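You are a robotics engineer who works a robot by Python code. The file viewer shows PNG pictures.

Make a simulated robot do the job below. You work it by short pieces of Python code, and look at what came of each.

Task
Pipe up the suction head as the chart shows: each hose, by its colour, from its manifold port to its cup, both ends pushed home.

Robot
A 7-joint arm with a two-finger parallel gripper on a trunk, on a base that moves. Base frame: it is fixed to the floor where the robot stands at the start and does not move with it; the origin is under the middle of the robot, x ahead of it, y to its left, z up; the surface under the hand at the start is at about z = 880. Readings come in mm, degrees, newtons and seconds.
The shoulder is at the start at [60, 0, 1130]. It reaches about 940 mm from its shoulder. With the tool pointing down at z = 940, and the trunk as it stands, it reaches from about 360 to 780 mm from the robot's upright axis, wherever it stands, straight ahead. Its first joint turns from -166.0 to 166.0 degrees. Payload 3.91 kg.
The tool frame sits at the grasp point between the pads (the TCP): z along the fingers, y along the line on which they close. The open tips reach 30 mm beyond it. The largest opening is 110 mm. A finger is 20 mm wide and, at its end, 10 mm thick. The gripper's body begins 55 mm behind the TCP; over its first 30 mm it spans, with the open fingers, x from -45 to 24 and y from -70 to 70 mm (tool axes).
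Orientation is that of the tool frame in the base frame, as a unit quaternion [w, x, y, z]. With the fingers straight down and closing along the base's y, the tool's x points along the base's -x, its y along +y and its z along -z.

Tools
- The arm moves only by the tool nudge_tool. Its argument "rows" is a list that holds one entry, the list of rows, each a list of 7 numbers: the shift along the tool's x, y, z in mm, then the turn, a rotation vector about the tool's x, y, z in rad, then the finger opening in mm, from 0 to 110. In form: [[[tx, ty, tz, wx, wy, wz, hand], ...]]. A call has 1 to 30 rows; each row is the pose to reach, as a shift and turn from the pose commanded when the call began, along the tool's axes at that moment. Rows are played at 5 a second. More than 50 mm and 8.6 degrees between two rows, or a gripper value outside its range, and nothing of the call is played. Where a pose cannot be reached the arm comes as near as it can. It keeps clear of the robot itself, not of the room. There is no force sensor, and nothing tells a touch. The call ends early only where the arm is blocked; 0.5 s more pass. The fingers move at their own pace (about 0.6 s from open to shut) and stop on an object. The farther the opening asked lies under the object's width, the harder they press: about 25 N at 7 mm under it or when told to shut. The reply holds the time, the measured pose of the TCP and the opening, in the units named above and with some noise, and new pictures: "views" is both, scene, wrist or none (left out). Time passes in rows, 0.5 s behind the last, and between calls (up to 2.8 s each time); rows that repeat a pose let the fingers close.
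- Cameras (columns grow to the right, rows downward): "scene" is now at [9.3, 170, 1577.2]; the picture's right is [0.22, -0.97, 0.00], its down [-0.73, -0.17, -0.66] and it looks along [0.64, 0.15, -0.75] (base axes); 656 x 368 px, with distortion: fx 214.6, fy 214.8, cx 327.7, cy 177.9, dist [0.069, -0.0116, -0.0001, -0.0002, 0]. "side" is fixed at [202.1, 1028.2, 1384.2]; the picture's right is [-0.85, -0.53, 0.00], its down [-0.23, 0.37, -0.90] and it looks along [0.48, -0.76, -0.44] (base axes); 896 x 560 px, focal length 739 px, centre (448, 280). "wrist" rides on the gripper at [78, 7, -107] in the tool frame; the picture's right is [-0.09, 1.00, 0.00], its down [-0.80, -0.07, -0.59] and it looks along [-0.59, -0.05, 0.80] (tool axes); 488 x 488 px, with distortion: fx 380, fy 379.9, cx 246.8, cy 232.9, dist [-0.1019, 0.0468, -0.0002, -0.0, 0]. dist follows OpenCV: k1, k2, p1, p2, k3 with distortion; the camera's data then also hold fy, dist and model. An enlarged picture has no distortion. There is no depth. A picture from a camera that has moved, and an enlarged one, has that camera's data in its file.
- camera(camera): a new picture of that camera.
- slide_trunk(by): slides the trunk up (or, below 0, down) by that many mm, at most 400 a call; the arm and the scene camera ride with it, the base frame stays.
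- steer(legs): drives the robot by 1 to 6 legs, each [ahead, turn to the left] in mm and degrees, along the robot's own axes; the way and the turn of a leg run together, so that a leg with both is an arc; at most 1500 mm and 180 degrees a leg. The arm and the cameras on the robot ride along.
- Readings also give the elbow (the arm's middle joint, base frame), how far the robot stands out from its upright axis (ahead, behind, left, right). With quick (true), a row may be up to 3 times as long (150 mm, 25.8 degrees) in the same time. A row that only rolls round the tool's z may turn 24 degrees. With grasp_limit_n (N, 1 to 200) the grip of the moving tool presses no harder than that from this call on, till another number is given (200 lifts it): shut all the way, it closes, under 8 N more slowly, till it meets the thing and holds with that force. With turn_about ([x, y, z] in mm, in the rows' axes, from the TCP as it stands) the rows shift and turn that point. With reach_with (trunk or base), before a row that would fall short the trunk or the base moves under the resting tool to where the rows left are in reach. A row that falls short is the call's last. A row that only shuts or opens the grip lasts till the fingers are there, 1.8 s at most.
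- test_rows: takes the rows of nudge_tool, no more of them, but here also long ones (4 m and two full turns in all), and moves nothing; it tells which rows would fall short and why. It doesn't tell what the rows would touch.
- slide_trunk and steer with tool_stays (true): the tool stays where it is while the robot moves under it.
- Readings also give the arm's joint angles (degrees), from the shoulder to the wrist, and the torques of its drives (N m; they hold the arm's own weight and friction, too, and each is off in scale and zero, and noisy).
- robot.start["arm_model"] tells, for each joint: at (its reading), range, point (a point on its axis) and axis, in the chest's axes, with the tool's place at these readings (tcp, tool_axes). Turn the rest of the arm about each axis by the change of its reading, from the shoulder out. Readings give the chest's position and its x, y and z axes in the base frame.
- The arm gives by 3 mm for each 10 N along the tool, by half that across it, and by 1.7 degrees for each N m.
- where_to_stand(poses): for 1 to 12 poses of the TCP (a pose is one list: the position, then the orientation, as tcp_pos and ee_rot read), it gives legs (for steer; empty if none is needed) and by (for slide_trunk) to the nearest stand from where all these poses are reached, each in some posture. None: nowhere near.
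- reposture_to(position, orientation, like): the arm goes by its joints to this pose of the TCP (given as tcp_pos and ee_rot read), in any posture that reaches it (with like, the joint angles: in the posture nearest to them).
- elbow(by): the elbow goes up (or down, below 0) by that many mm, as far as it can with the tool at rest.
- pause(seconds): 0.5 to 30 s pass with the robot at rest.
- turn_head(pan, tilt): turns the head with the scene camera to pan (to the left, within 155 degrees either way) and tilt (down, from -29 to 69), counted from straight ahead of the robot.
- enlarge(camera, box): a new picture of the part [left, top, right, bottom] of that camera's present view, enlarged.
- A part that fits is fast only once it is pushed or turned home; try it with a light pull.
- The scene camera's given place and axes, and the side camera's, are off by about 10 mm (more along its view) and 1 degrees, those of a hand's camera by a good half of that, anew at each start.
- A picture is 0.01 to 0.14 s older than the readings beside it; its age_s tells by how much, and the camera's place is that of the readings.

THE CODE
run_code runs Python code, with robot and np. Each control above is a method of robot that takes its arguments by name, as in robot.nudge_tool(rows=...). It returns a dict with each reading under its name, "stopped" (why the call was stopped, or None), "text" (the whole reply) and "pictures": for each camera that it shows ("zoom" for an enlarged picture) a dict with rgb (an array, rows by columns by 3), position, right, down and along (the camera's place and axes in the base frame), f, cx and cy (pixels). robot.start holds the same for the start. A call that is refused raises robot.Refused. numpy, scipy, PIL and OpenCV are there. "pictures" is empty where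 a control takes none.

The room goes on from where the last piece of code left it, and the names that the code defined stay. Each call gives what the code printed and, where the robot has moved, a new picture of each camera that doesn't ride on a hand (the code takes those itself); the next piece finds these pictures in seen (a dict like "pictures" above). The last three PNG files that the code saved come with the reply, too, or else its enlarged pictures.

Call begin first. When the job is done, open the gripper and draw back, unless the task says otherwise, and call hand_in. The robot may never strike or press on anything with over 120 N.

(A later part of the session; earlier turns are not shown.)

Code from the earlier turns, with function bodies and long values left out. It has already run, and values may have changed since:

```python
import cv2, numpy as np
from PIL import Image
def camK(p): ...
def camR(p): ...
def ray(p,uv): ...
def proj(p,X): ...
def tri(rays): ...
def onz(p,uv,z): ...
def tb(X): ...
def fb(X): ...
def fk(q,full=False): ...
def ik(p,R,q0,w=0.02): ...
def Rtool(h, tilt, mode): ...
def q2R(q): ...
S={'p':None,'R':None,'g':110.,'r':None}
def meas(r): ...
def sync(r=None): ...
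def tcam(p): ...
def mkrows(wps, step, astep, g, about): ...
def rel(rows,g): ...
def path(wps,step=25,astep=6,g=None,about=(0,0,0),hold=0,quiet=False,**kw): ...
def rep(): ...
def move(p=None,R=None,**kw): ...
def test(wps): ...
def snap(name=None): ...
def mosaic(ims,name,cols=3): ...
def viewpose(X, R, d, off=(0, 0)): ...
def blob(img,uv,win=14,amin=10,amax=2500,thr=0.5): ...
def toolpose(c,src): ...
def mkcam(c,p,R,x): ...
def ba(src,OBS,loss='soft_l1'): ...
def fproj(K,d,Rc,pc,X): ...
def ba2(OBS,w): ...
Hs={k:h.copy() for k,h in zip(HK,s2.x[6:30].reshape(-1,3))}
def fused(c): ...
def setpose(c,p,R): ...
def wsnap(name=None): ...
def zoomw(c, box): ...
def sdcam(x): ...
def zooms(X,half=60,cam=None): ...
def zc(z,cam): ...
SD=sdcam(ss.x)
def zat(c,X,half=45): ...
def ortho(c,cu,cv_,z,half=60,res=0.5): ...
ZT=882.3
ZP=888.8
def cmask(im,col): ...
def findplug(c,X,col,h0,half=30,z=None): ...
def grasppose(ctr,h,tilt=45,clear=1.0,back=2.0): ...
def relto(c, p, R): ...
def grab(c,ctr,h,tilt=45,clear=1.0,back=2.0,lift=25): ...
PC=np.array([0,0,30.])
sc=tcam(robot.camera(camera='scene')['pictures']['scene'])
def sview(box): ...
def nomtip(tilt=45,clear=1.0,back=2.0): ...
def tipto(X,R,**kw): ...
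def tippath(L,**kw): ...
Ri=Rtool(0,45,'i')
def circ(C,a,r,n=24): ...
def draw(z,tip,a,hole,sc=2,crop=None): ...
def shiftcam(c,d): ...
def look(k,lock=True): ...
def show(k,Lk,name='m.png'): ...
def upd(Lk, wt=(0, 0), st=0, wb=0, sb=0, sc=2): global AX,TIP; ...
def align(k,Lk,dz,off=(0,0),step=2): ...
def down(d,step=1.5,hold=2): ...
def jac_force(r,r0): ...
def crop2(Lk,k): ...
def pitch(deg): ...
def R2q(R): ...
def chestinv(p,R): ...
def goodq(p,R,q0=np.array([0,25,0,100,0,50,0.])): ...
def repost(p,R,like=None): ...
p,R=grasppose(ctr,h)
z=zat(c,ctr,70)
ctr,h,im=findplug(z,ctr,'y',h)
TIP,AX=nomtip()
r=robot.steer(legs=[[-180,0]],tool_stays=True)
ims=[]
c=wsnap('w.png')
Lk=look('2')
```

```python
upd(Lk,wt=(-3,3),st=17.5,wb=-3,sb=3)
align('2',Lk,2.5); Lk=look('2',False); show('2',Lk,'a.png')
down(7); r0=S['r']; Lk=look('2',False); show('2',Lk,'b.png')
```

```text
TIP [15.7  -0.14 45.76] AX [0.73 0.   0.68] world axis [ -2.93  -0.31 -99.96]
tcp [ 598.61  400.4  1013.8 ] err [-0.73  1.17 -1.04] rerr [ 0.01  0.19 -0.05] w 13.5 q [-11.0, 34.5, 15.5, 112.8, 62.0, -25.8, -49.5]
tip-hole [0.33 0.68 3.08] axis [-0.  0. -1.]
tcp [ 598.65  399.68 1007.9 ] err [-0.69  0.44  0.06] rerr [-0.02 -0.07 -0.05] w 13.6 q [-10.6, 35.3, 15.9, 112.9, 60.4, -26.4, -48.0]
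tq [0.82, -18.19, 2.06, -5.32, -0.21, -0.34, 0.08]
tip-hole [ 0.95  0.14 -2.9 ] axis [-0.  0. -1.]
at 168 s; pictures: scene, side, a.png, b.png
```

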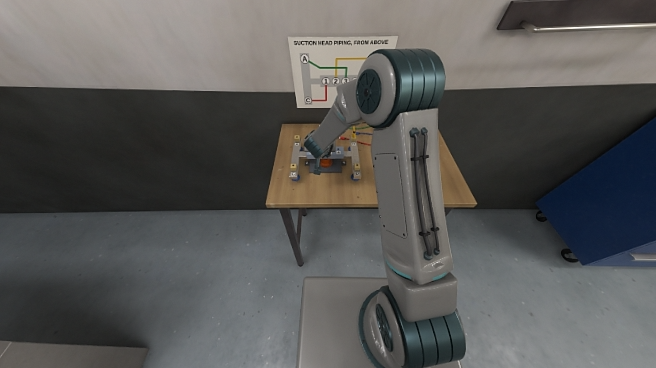

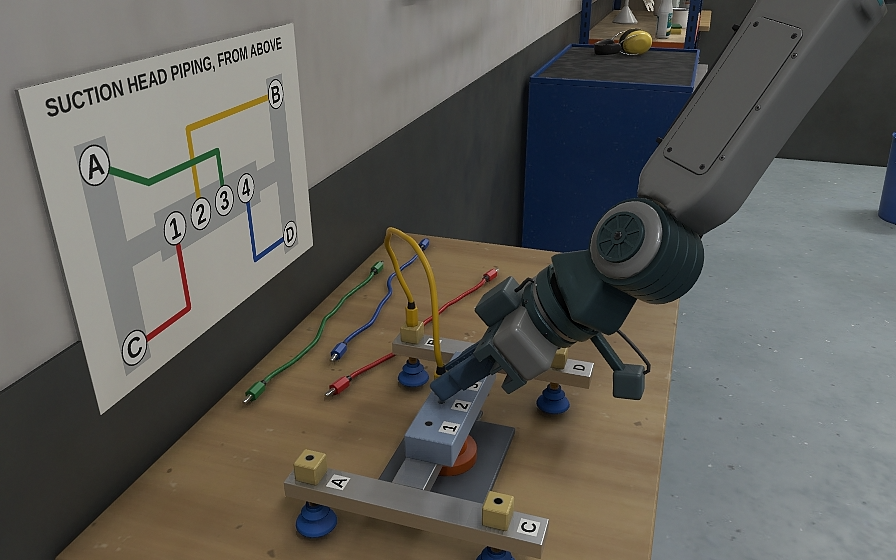

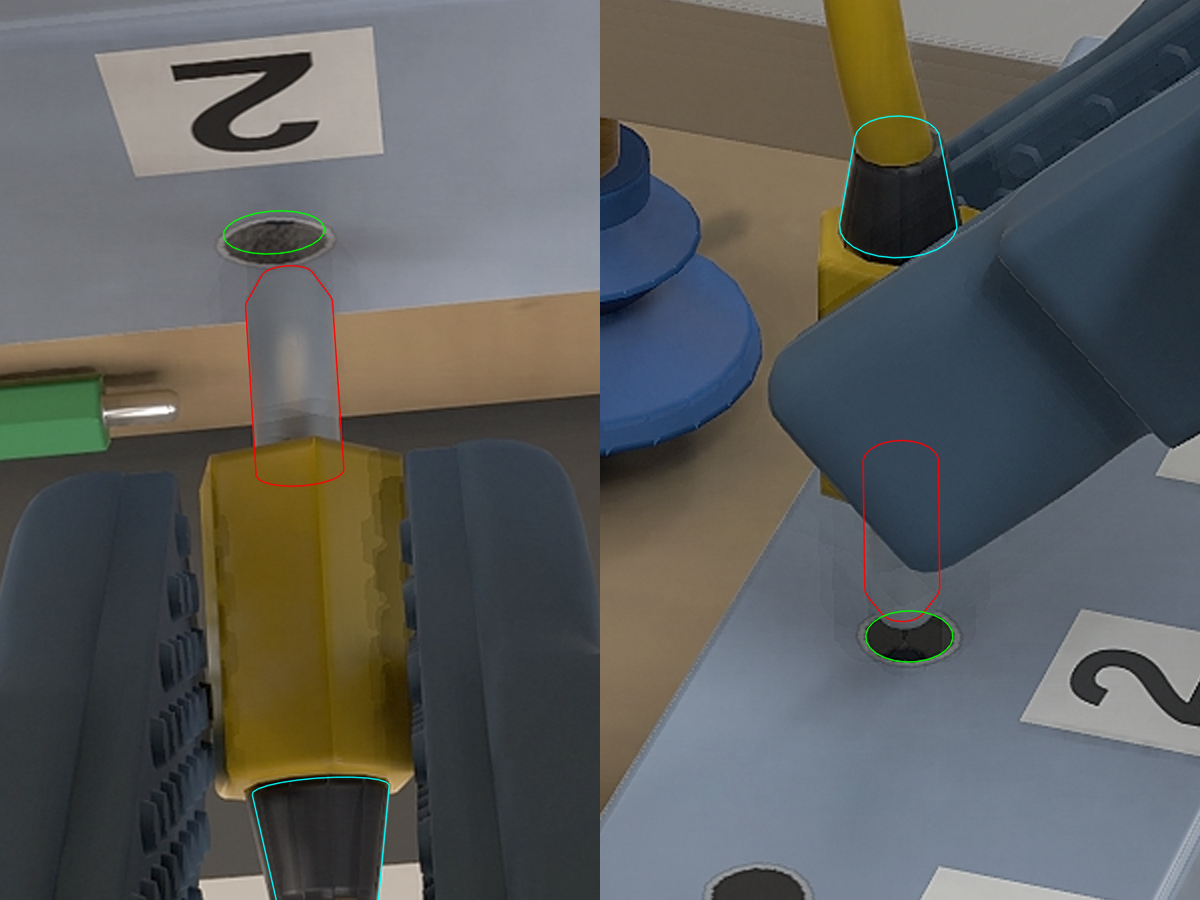

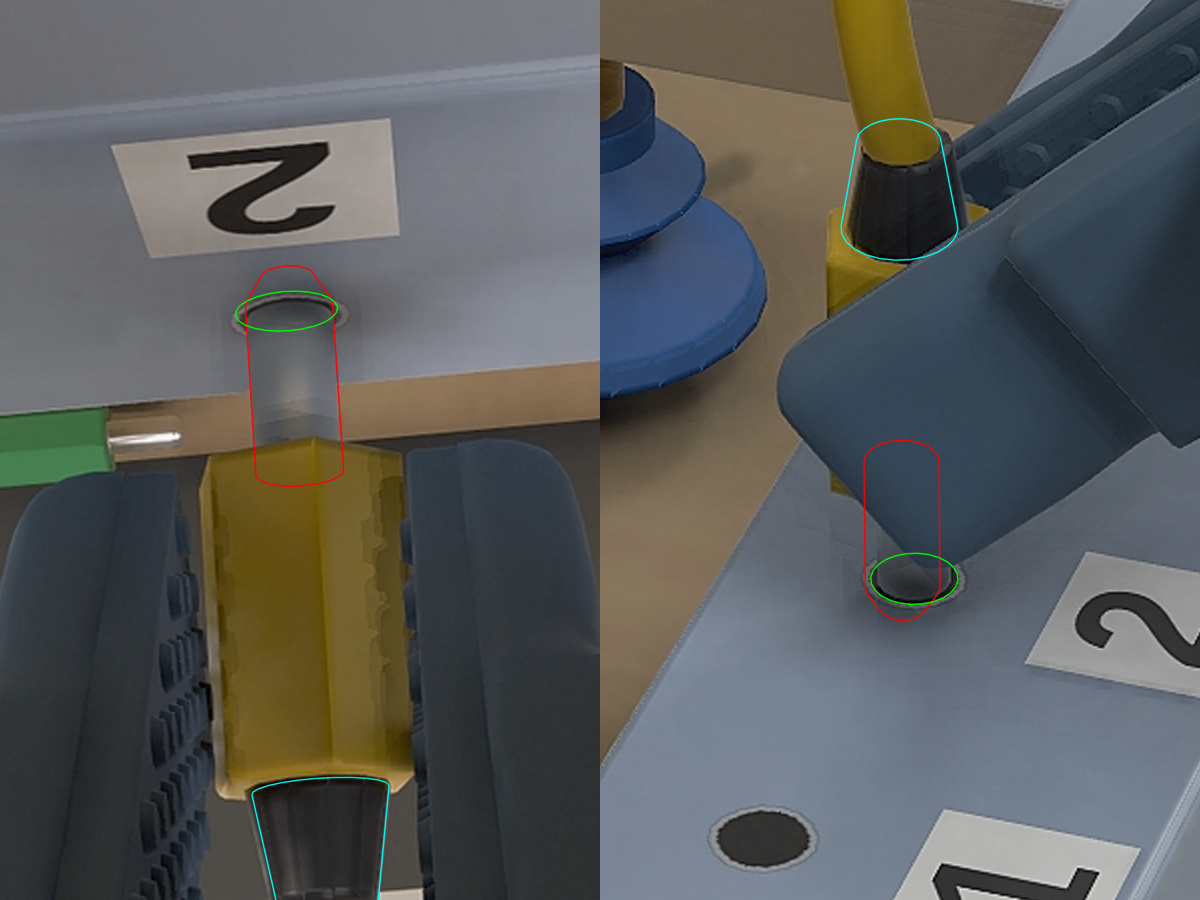

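```python
def push(k,steps=((7,.2),(4,.3),(2.5,.3),(2.5,.2))):
    ims=[]
    for d,pt in steps:
        p,R=pitch(pt); move(p-[0,0,d],R,step=1.5,hold=2,quiet=True); Lk=look(k,False)
        print('err',meas(S['r'])[0]-S['p'],'F',jac_force(S['r'],r0),'depth',(Lk[0]['tp']+Lk[0]['tR']@TIP-Hs[k]),'w',S['r']['gripper_width']); ims.append(crop2(Lk,k))
    mosaic(ims,'m.png',5)
push('2')
```

```text
err [-1.11  0.92  2.29] F [-1.05 -0.37 -3.23] depth [ 0.37 -0.14 -7.78] w 13.6
err [-0.56  1.37  3.77] F [ 0.34  0.45 -9.4 ] depth [ 1.32  0.13 -9.71] w 13.6
err [-2.05  0.55  6.65] F [  1.29   0.63 -12.05] depth [  0.37  -0.71 -10.09] w 13.6
err [-0.85  1.37  5.68] F [ 1.7   0.4  -8.63] depth [  0.82   0.45 -13.57] w 13.6
at 173 s; pictures: scene, side, m.png
```

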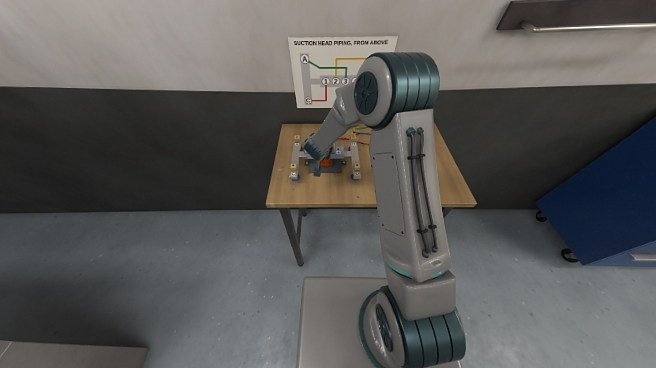

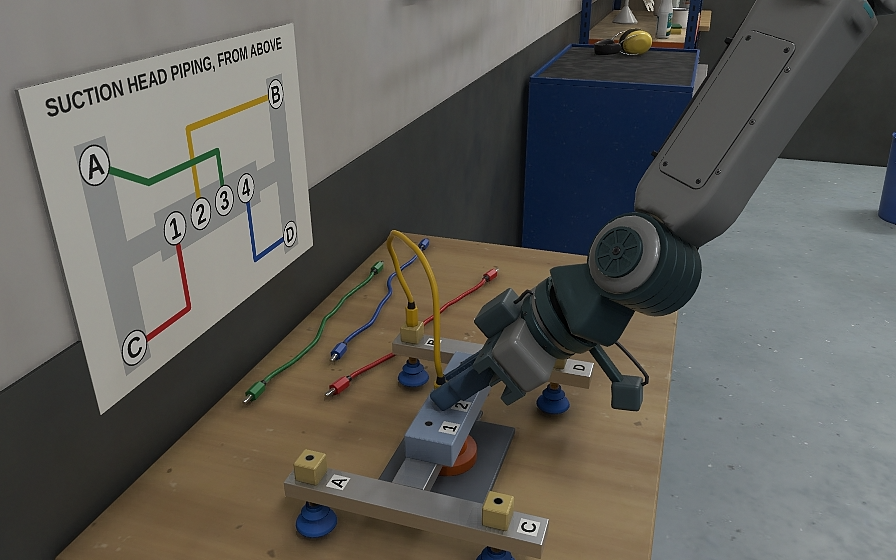

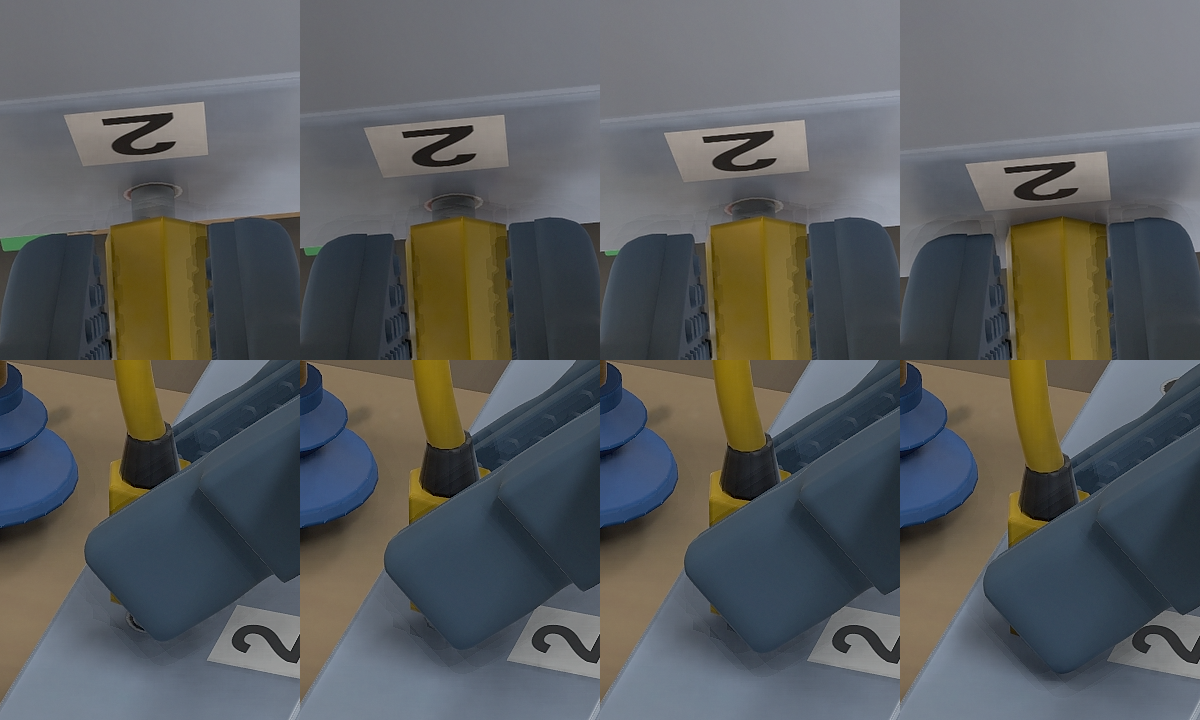

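```python
def finish(k,g=24,extra=1.0,pt=-1.0,back=45):
    ims=[]
    move(S['p']-[0,0,extra],step=1.5,hold=1,quiet=True); e=meas(S['r'])[0]-S['p']; print('pressed',e,jac_force(S['r'],r0)); Lk=look(k,False); ims.append(crop2(Lk,k))
    pn=meas(S['r'])[0][2]
    p,R=pitch(pt); move(p+[0,0,e[2]+2],R,step=2,hold=2,quiet=True); print('pulled: dz',meas(S['r'])[0][2]-pn,meas(S['r'])[0]-S['p'],jac_force(S['r'],r0)); Lk=look(k,False); ims.append(crop2(Lk,k))
    move(S['p']-[0,0,2.5],step=1.5,hold=1,quiet=True)
    move(g=g,hold=3,quiet=True); Lk=look(k,False); ims.append(crop2(Lk,k))
    move(S['p']-back*S['R'][:,2],step=10,hold=1); Lk=look(k,False); ims.append(crop2(Lk,k))
    mosaic(ims,'m.png',4)
finish('2')
```

```text
pressed [-0.94  1.4   6.58] [  1.46   0.16 -10.95]
pulled: dz 0.3000000000000682 [-0.08  1.33 -1.31] [1.55 1.01 5.19]
tcp [ 566.45  401.57 1026.7 ] err [-0.15  2.43 -1.08] rerr [-0.39  0.23  0.02] w 23.9 q [-10.8, 30.4, 17.3, 118.3, 62.5, -27.6, -48.4]
at 178 s; pictures: scene, side, m.png
```

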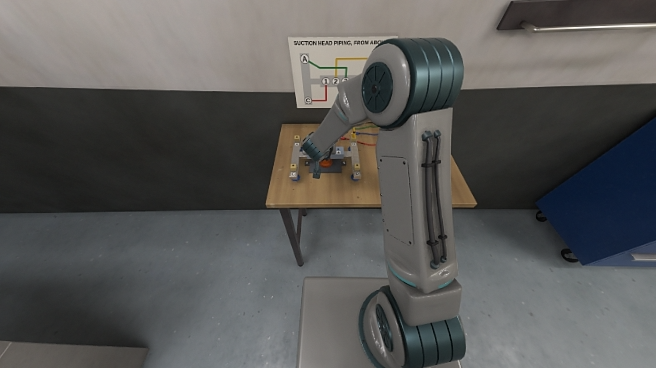

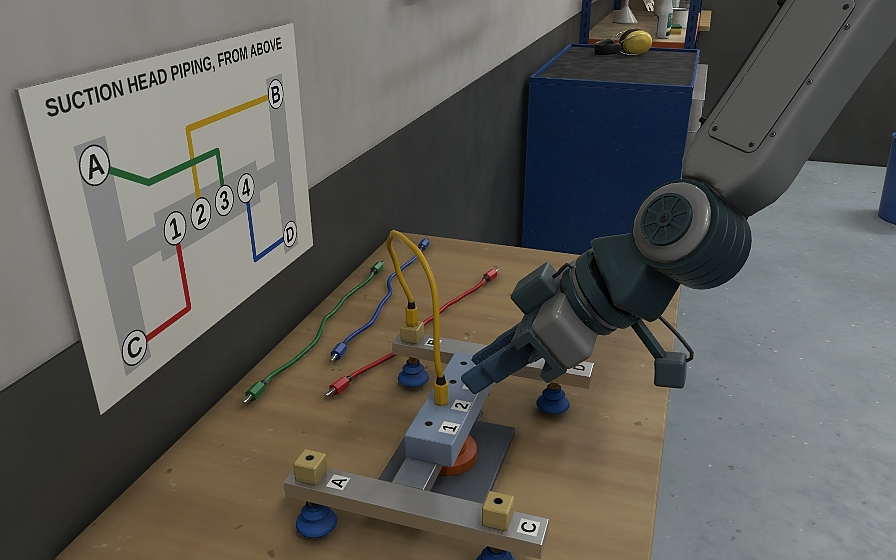

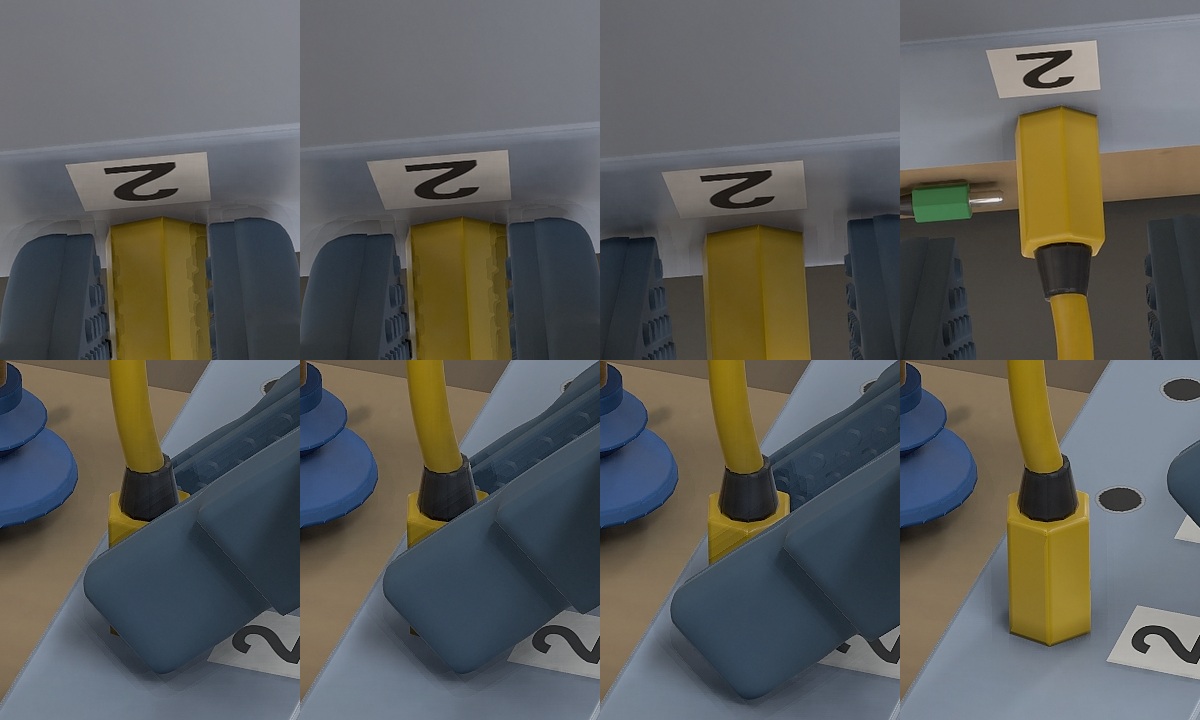

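```python
move(S['p']+[-40,0,60],step=25)
path([([540,200,1150],Rtool(0,20,'i'))],step=30)
R=Rtool(0,5,'i'); move(viewpose([860,50,ZP],R,420),R,step=30,hold=2); c=wsnap(); 
sc0=tcam(robot.start['pictures']['scene'])
for a,b in [((233,50),(19,89)),((250,121),(101,414))]: print('chart',tri([ray(sc0,a),ray(SD,b)]))
for k,uv in {'gR':(377,267),'gL':(257,389),'bR':(423,244),'bL':(339,350),'rR':(490,274),'rL':(340,385)}.items(): print(k,onz(SD,uv,ZP))
print('table corner',onz(SD,(396,232),ZT),onz(SD,(58,558),ZT),onz(SD,(683,268),ZT))
sc=tcam(robot.enlarge(camera='scene',box=[300,30,480,130])['pictures']['zoom'])
mosaic([c['rgb'],sc['rgb']],'m.png')
```

```text
tcp [ 526.16  399.99 1086.  ] err [-0.44  0.85 -1.78] rerr [-0.39  0.23  0.02] w 23.9 q [-13.5, 18.9, 16.1, 123.4, 76.7, -24.5, -59.3]
tcp [ 539.26  198.89 1148.1 ] err [-0.74 -1.11 -1.9 ] rerr [ 0.09 -0.07  0.31] w 23.9 q [48.3, 23.3, 58.4, 106.2, 149.1, -44.0, -157.3]
STOP/SHORT None time_s: 183.6
tcp_pos: [671.1, 230.4, 1141.3]
ee_rot: [0.05, -0.111, 0.993, 0.004]
gripper_width: 23.9
joint angles: [30.6, 71.5, 89.3, 37.6, 101.1, -98.5, -172.3]
joint torques: [1.23, -27.36, 6.01, -1.42, 0.13, 0.22, 0.06]
elbow: [322.6, 142.8, 1250.3]
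out of reach, approached as far as the arm can: row 8 (row 8: joint 7 at its end (1 is at the shoulder); short by 13.0 mm and 1.0 degrees)
joints allow a turn about the tool's z of: [350.0, 0.0]
trunk travel left (down, up): [-575.0, 35.0]
robot x, y, heading: [-91.6, 205.6, 12.3]
stands out: [788.0, 253.0, 258.0, 258.0]
chest position: [-89.9, 204.6, 1131.1]
chest axes: [[0.9768, 0.214, -0.0001], [-0.214, 0.9768, 0.0001], [0.0001, 0.0, 1.0]]
head pan, tilt: [-0.1, 49.9]
Traceback (most recent call last):
  File "code40", line 4, in <module>
    R=Rtool(0,5,'i'); move(viewpose([860,50,ZP],R,420),R,step=30,hold=2); c=wsnap();
                      ~~~~^^^^^^^^^^^^^^^^^^^^^^^^^^^^^^^^^^^^^^^^^^^^^^
  File "code8", line 43, in move
    return path([(S['p'] if p is None else p,S['R'] if R is None else R)],**kw)
  File "code8", line 36, in path
    print('STOP/SHORT',r['stopped'],r['text']); sync(); raise RuntimeError('stopped')
                                                        ^^^^^^^^^^^^^^^^^^^^^^^^^^^^^
RuntimeError: stopped
at 184 s; pictures: scene, side
```

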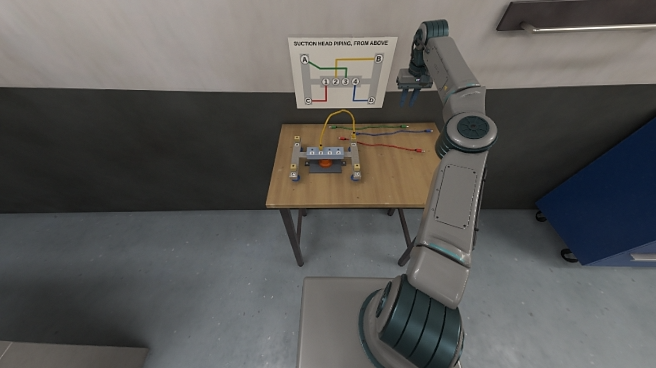

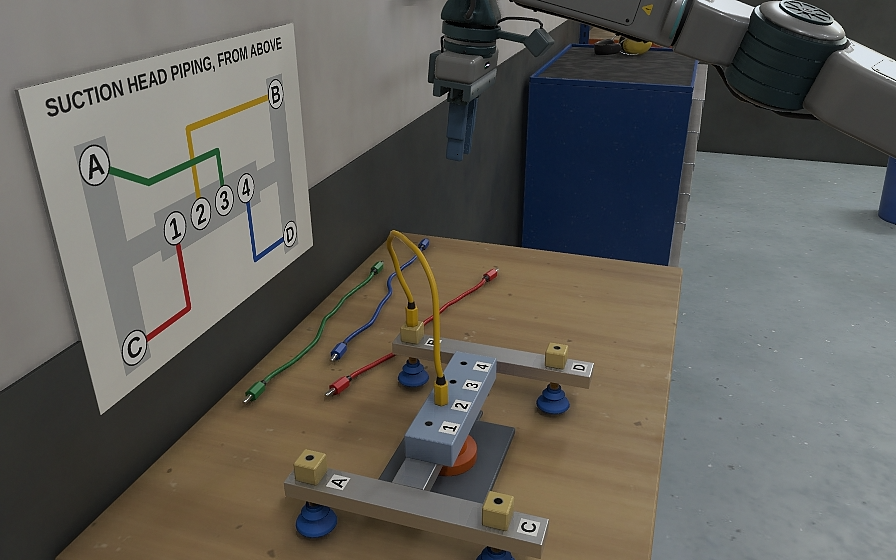

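```python
move(S['p']+[-90,-40,20],step=30)
R=Rtool(270,20,'g'); repost([560,0,1160],R)
sc0=tcam(robot.start['pictures']['scene'])
for a,b in [((233,50),(19,89)),((250,121),(101,414))]: print('chart',tri([ray(sc0,a),ray(SD,b)]))
for k,uv in {'gR':(377,267),'gL':(257,389),'bR':(423,244),'bL':(339,350),'rR':(490,274),'rL':(340,385)}.items(): print(k,onz(SD,uv,ZP))
print('table corner',onz(SD,(396,232),ZT),onz(SD,(58,558),ZT),onz(SD,(683,268),ZT))
r=robot.steer(legs=[[200,0]]); print(r['stopped'],tb(r['chest position'])); sync(); rep()
c=wsnap('w.png')
```

```text
tcp [ 616.23   32.61 1159.6 ] err [ 0.46 -1.11 -2.  ] rerr [-0.02 -0.12  0.13] w 23.9 q [51.9, 68.1, 95.0, 67.6, 106.8, -97.0, -162.2]
like [ 19.  30.   6.  81. -24.  66. -95.] 0.011775057388041599
None
tcp [ 559.52   -0.99 1159.5 ] err [-0.48 -0.99 -0.5 ] rerr [ 0.23 -0.15 -0.11] w 23.9 q [18.6, 29.8, 5.5, 80.9, -24.0, 66.1, -95.2]
chart (array([ 929.42,  508.27, 1270.06]), [np.float64(5.479969775225451), np.float64(5.4799697752254275)])
chart (array([910.78, 526.45, 981.97]), [np.float64(7.469651793749753), np.float64(7.46965179374954)])
gR [872.95 -16.26 888.8 ]
gL [870.73 338.86 888.8 ]
bR [ 836.01 -125.51  888.8 ]
bL [818.44 229.57 888.8 ]
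rR [696.6  -47.83 888.8 ]
rL [782.21 300.62 888.8 ]
table corner [ 905.86 -175.31  882.3 ] [902.01 611.43 882.3 ] [ 414.43 -179.26  882.3 ]
None [ 160.62  217.85 1129.9 ]
tcp [ 761.05   -3.8  1159.8 ] err [0. 0. 0.] rerr [0. 0. 0.] w 23.9 q [18.6, 29.8, 5.5, 80.9, -24.0, 66.1, -95.2]
at 194 s; pictures: scene, side, w.png
```

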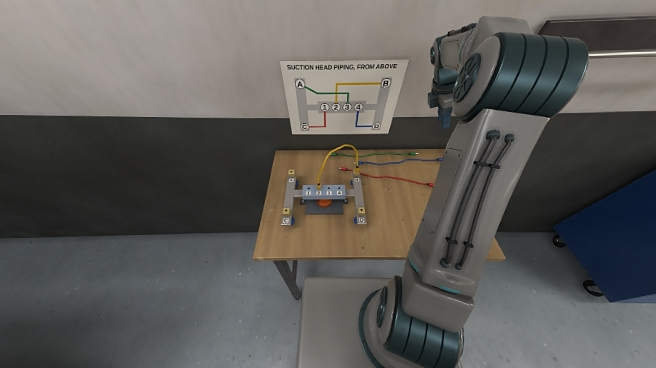

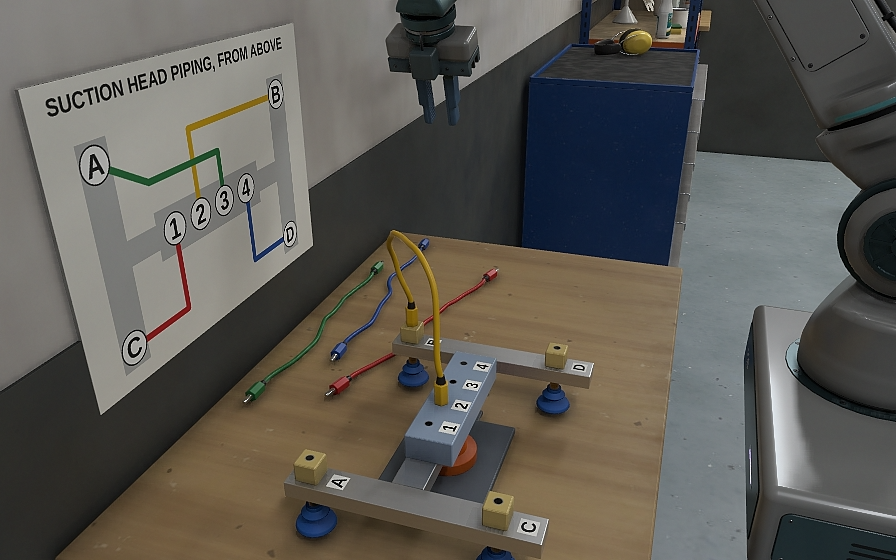

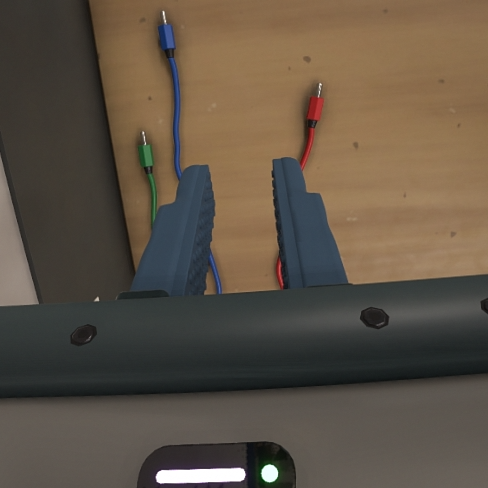

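```python
sdi=robot.camera(camera='side')['pictures']['side']['rgb'].astype(float).mean(2)
def edgecol(g,x,y0,y1):
    d=np.abs(np.diff(cv2.GaussianBlur(g,(0,0),1)[y0:y1,x])); return y0+d.argmax()+0.5
def edgerow(g,y,x0,x1):
    d=np.abs(np.diff(cv2.GaussianBlur(g,(0,0),1)[y,x0:x1])); return x0+d.argmax()+0.5
a=[(x,edgecol(sdi,x,y-15,y+15)) for x,y in [(10,382),(60,349),(330,176),(380,143)]]; print(a)
g=c['rgb'].astype(float).mean(2); b=[(edgerow(g,y,max(0,x-12),x+12),y) for x,y in [(6,165),(15,205),(25,250),(35,290)]]; print(b)
def plane(cam,uvs):
    D=np.array([ray(cam,uv)[1] for uv in uvs]); n=np.linalg.svd(D)[2][-1]; return n,n@cam['position']
n1,d1=plane(SD,a); n2,d2=plane(c,b)
for v in (0,300): print(np.linalg.solve([n1,n2,[0,1,0]],[d1,d2,v]))
print('table edge',onz(c,(88,0),ZT),onz(c,(133,280),ZT))
print('green',onz(c,(145,156),ZP),'blue',onz(c,(166,37),ZP),'red',onz(c,(316,108),ZP))
```

```text
[(10, np.float64(384.5)), (60, np.float64(351.5)), (330, np.float64(174.5)), (380, np.float64(141.5))]
[(np.float64(2.5), 165), (np.float64(12.5), 205), (np.float64(24.5), 250), (np.float64(34.5), 290)]
[ 918.08    0.   1051.3 ]
[ 917.87  300.   1050.16]
table edge [ 909.84 -172.62  882.3 ] [912.5  123.72 882.3 ]
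green [873.25 -16.06 888.8 ] blue [ 835.6 -128.3  888.8] red [694.5  -47.99 888.8 ]
at 194 s; pictures: none, as the robot has not moved
```

```python
def bodypts(p,R):
    P=[[x,y,z] for x in(-45,24) for y in(-70,70) for z in(-55,-85,-110)]+[[x,y,30] for x in(-10,10) for y in(-30,30)]+[[100,y,-107] for y in (-20,35)]
    return p+np.array(P)@R.T
gR=np.array([873,-16,ZP]); p,R=grasppose(gR,305,tilt=55,back=3); B_=bodypts(p,R); print(B_.max(0),B_.min(0)); print(goodq(p,R))
path([([760,-20,1050],Rtool(305,45,'g')),(p+[-40,0,70],R)],g=36,hold=2)
c=wsnap(); z=zat(c,gR,70); ctr,h,im=findplug(z,gR,'g',270)
mosaic([c['rgb'],z['rgb'],im],'m.png')
```

```text
[ 902.16  137.38 1051.99] [736.38 -39.76 883.3 ]
(array([  -5.35,   58.26,  -18.  ,   92.71, -101.58,   27.59,  -31.22]), np.float64(0.019843566963852664))
tcp [819.71   4.01 980.3 ] err [-0.49  1.73  1.6 ] rerr [-0.26 -0.13 -0.09] w 35.5 q [-5.9, 46.1, -18.1, 103.6, -103.0, 28.3, -33.3]
plug [867.15 -19.37 888.8 ] h 303.8 size 26.694824 12.121967
at 197 s; pictures: scene, side, m.png
```

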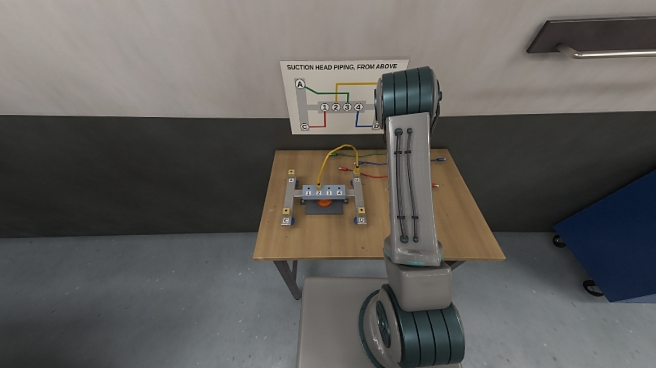

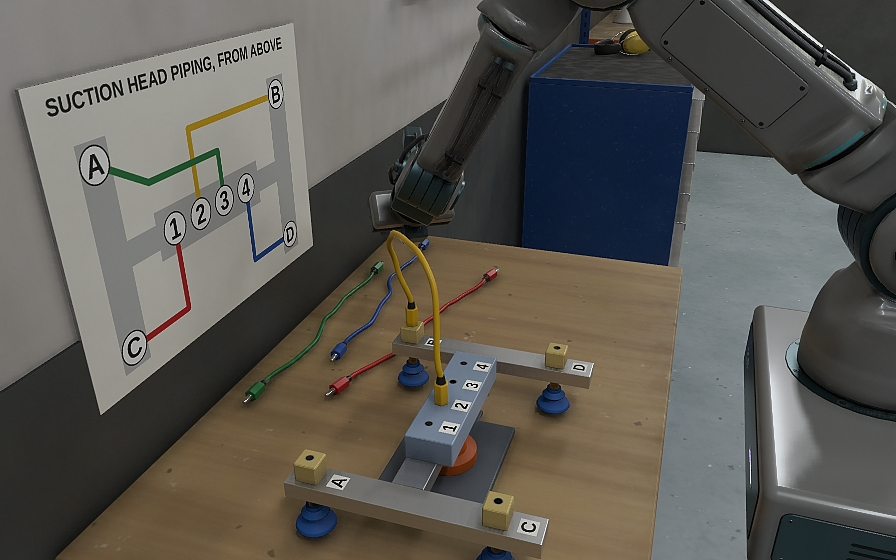

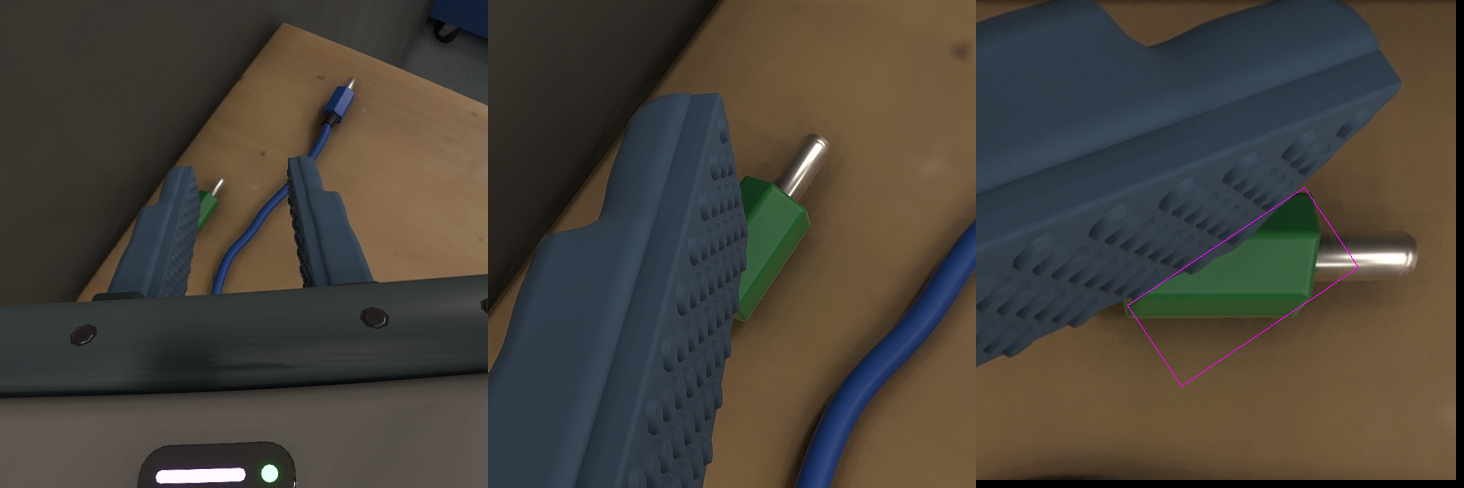

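```python
gR=np.array([871.5,-16.7,ZP]); p,R=grasppose(gR,305,tilt=55,back=2)
move(p+[0,0,30],R,step=10,hold=2)
c=wsnap(); z=zat(c,gR,70); ctr,h,im=findplug(z,gR,'g',270)
mosaic([c['rgb'],z['rgb'],im],'m.png'); Image.fromarray(sview([300,150,540,300])).save('s.png')
```

```text
tcp [858.42   0.1  938.2 ] err [-0.85 -0.66 -0.5 ] rerr [-0.26 -0.13 -0.09] w 35.5 q [-4.5, 54.5, -17.1, 94.0, -99.2, 28.0, -35.9]
plug [872.44 -18.01 888.8 ] h 270.0 size 23.625 13.375
at 199 s; pictures: scene, side, m.png, s.png
```

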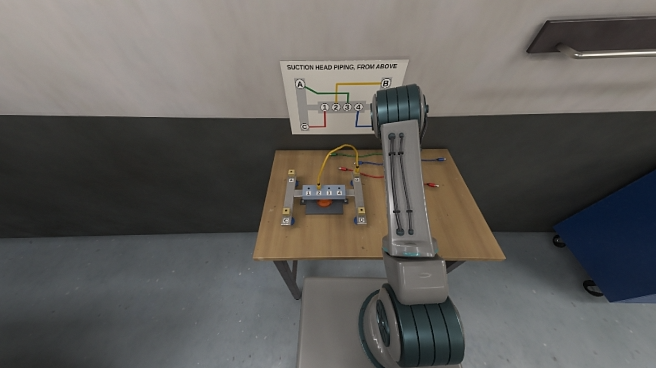

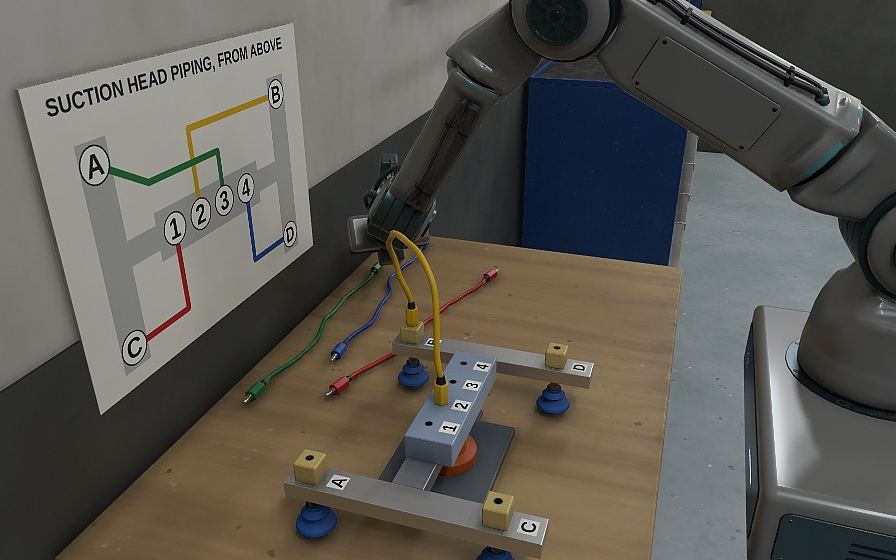

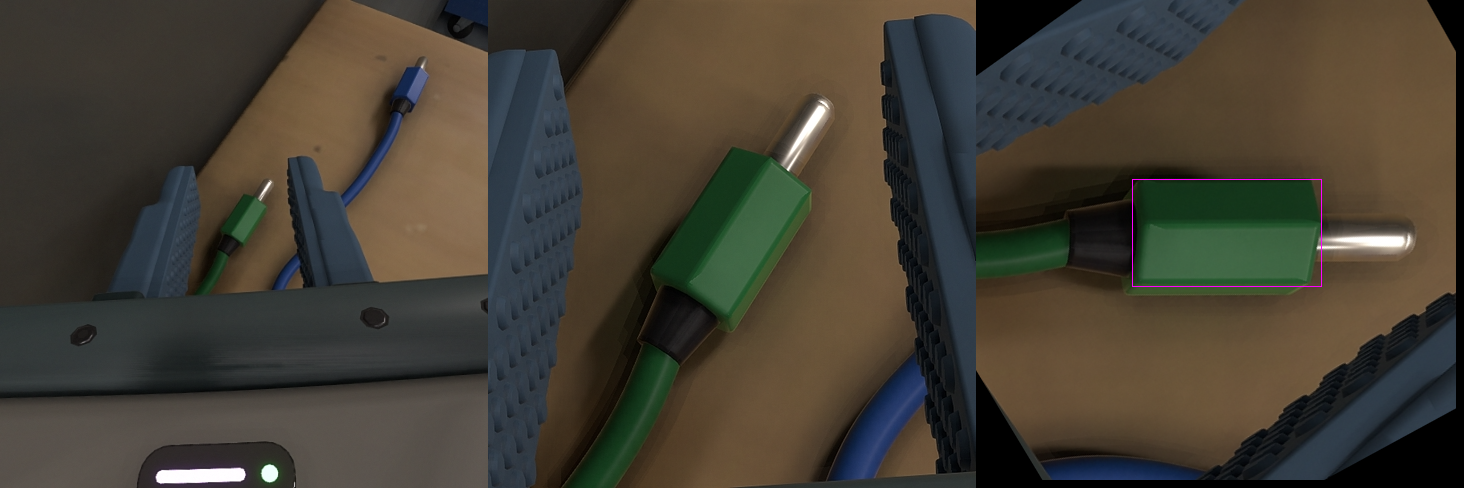

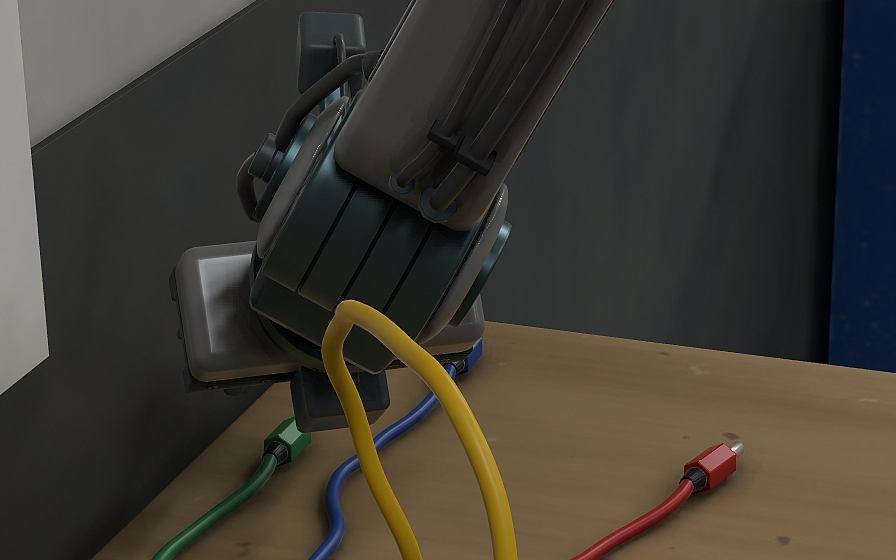

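```python
move(g=30,hold=2,quiet=True)
G=grab(c,ctr+[0.5,0,0],305,tilt=55,back=1.5,lift=20)
```

```text
tcp [862.4    1.34 908.  ] err [ 0.48  0.28 -0.98] rerr [ 0.05 -0.14 -0.25] w 29.5 q [-4.2, 58.1, -16.7, 92.0, -100.9, 28.0, -32.7]
[0.54, -24.59, -2.71, -5.31, -0.21, 0.84, 0.08]
tcp [860.78   0.99 908.6 ] err [-1.14 -0.06 -0.38] rerr [-0.01 -0.22 -0.23] w 13.7 q [-4.3, 58.1, -16.7, 92.2, -101.0, 28.1, -32.5]
tcp [861.29   0.98 929.1 ] err [-0.63 -0.08  0.12] rerr [ 0.05 -0.14 -0.25] w 13.7 q [-4.4, 55.7, -16.9, 92.9, -98.7, 27.7, -35.8]
at 204 s; pictures: scene, side, m.png
```

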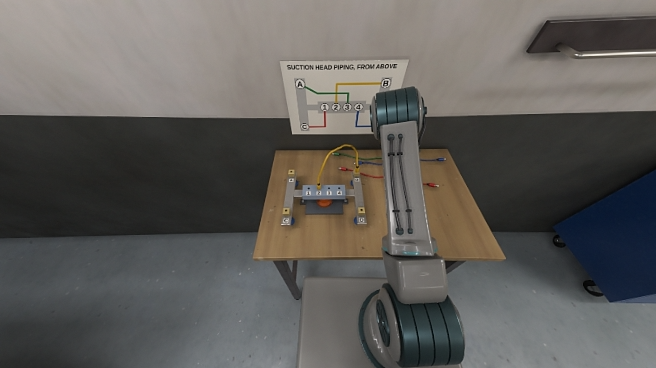

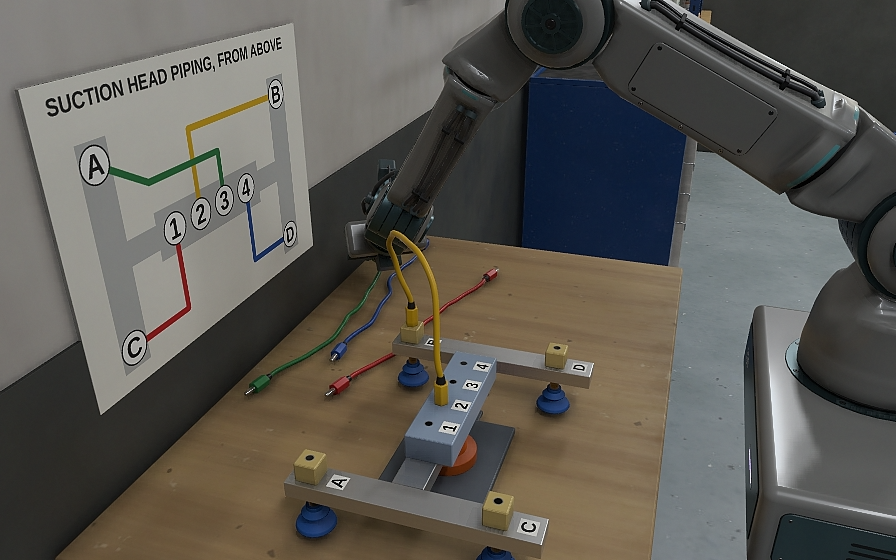

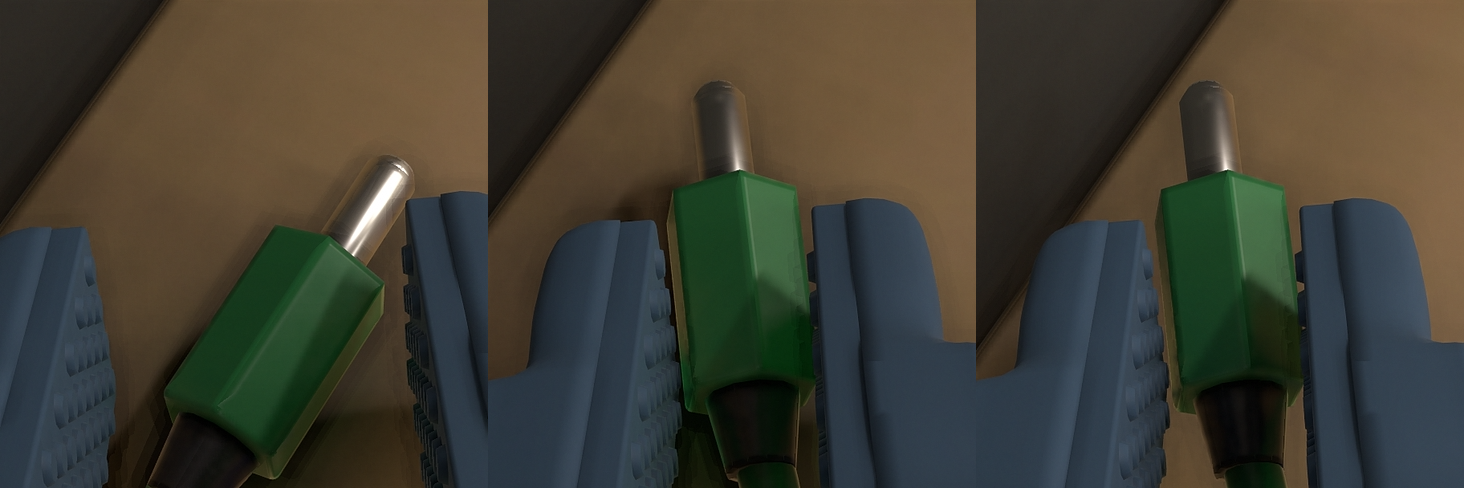

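```python
off=S['p']-grasppose(ctr,305,tilt=55,back=1.5)[0]; print(off)
tgt=np.array([770,-80,ZP]); p,R=grasppose(tgt,272,tilt=55,back=5)
path([(S['p']+[-40,-10,20],S['R']),(p+off+[0,0,15],R)],step=12,astep=4,about=PC); move(p+off-[0,0,20],step=6,hold=3)
move(g=30,hold=4)
p,R=grasppose(tgt,272); path([(S['p']+[0,0,30],S['R']),(p+[0,0,30],R)],hold=2,step=15,about=PC)
c=wsnap(); z=zat(c,tgt,70); ctr,h,im=findplug(z,tgt,'g',270)
mosaic([c['rgb'],z['rgb'],im],'m.png')
```

```text
[ 1.42  2.02 20.28]
tcp [770.06 -53.7  943.7 ] err [-0.51 -0.02 -0.28] rerr [ 0.29 -0.04  0.12] w 13.7 q [0.0, 53.8, -14.3, 92.9, -67.8, 46.3, -45.8]
tcp [770.75 -54.27 909.3 ] err [ 0.17 -0.59  0.32] rerr [ 0.04 -0.05  0.23] w 13.7 q [-0.4, 57.9, -14.9, 91.7, -68.9, 45.0, -42.3]
tcp [769.58 -54.41 909.2 ] err [-0.99 -0.73  0.22] rerr [ 0.04 -0.05  0.23] w 29.7 q [-0.5, 57.9, -14.9, 91.9, -69.0, 44.9, -42.2]
tcp [767.59 -62.16 941.3 ] err [-1.74 -1.44 -0.28] rerr [-0.12  0.01 -0.14] w 29.7 q [6.8, 51.0, -9.1, 92.1, -61.1, 42.6, -55.7]
plug [771.68 -83.34 888.8 ] h 262.0 size 22.855343 13.456438
at 213 s; pictures: scene, side, m.png
```

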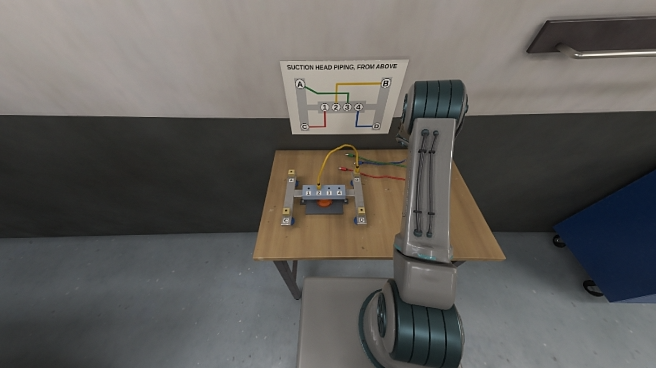

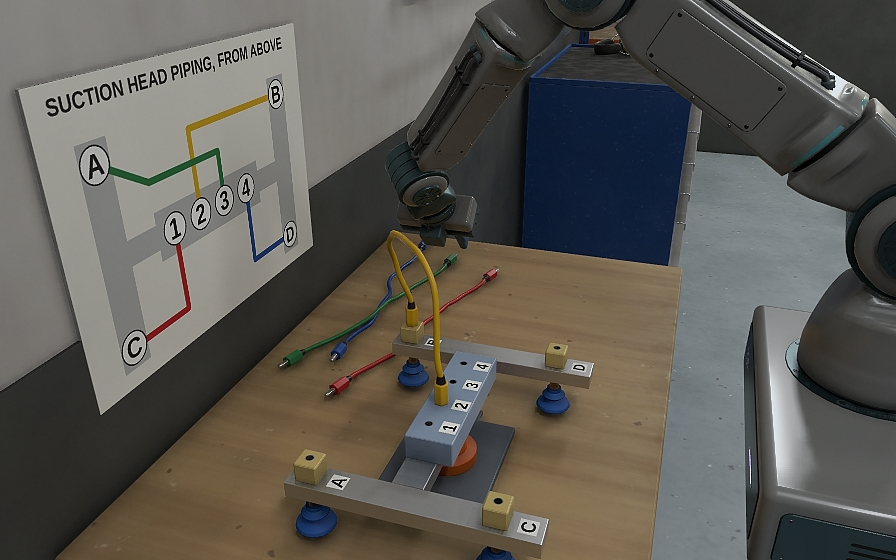

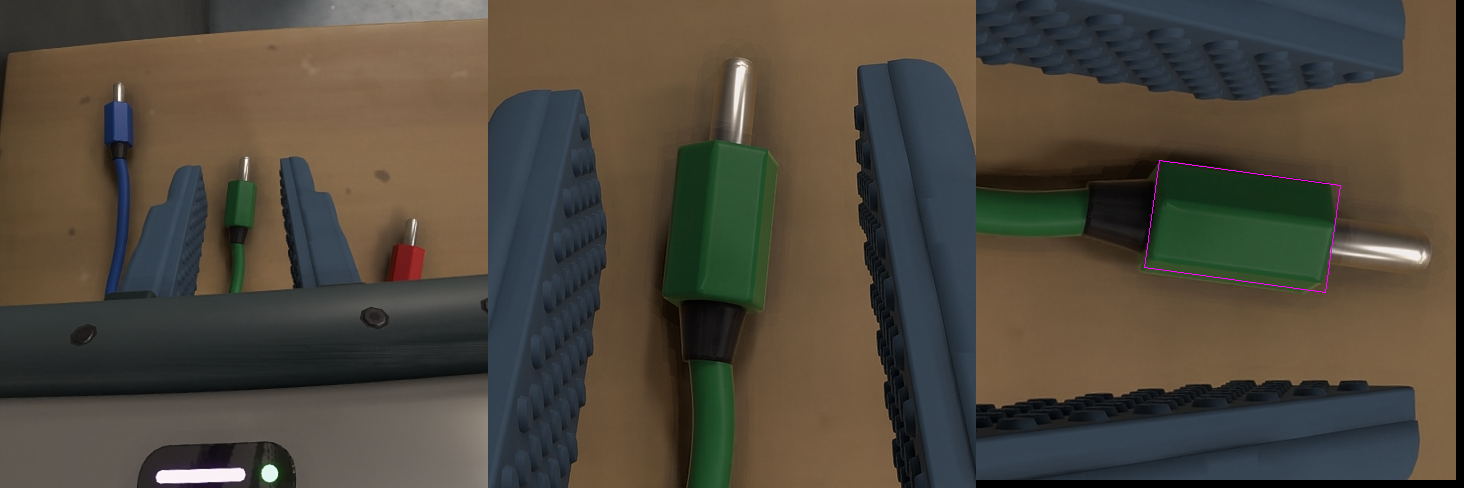

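```python
G=grab(c,ctr,h,back=2.3); TIP,AX=nomtip(back=2.3)
assert 12<S['r']['gripper_width']<14.5
tippath([([775,-60,1000],Rtool(265,40,'g')),([775,10,1140],Rtool(265,25,'g')),([760,30,1240],Rtool(260,15,'g'))],step=18,astep=4,hold=3)
```

```text
tcp [776.34 -60.28 911.4 ] err [ 0.21  1.3  -0.39] rerr [-0.31  0.18 -0.12] w 29.7 q [7.5, 57.7, -7.6, 83.2, -53.9, 50.4, -54.4]
[0.46, -24.94, -1.22, -5.81, -0.46, 0.59, 0.08]
tcp [776.46 -60.21 911.4 ] err [ 0.33  1.37 -0.39] rerr [-0.31  0.18 -0.12] w 14.2 q [7.4, 57.7, -7.6, 83.1, -53.9, 50.5, -54.4]
tcp [775.71 -62.09 935.6 ] err [-0.42 -0.51 -1.19] rerr [-0.31  0.18 -0.12] w 14.2 q [7.7, 54.9, -7.3, 83.8, -53.1, 51.8, -56.5]
tcp [ 765.73   57.83 1281.9 ] err [ 1.01  1.02 -0.12] rerr [ 0.04  0.04 -0.14] w 14.2 q [15.5, 28.9, 9.2, 61.7, -19.5, 90.4, -87.9]
at 223 s; pictures: scene, side, m.png
```

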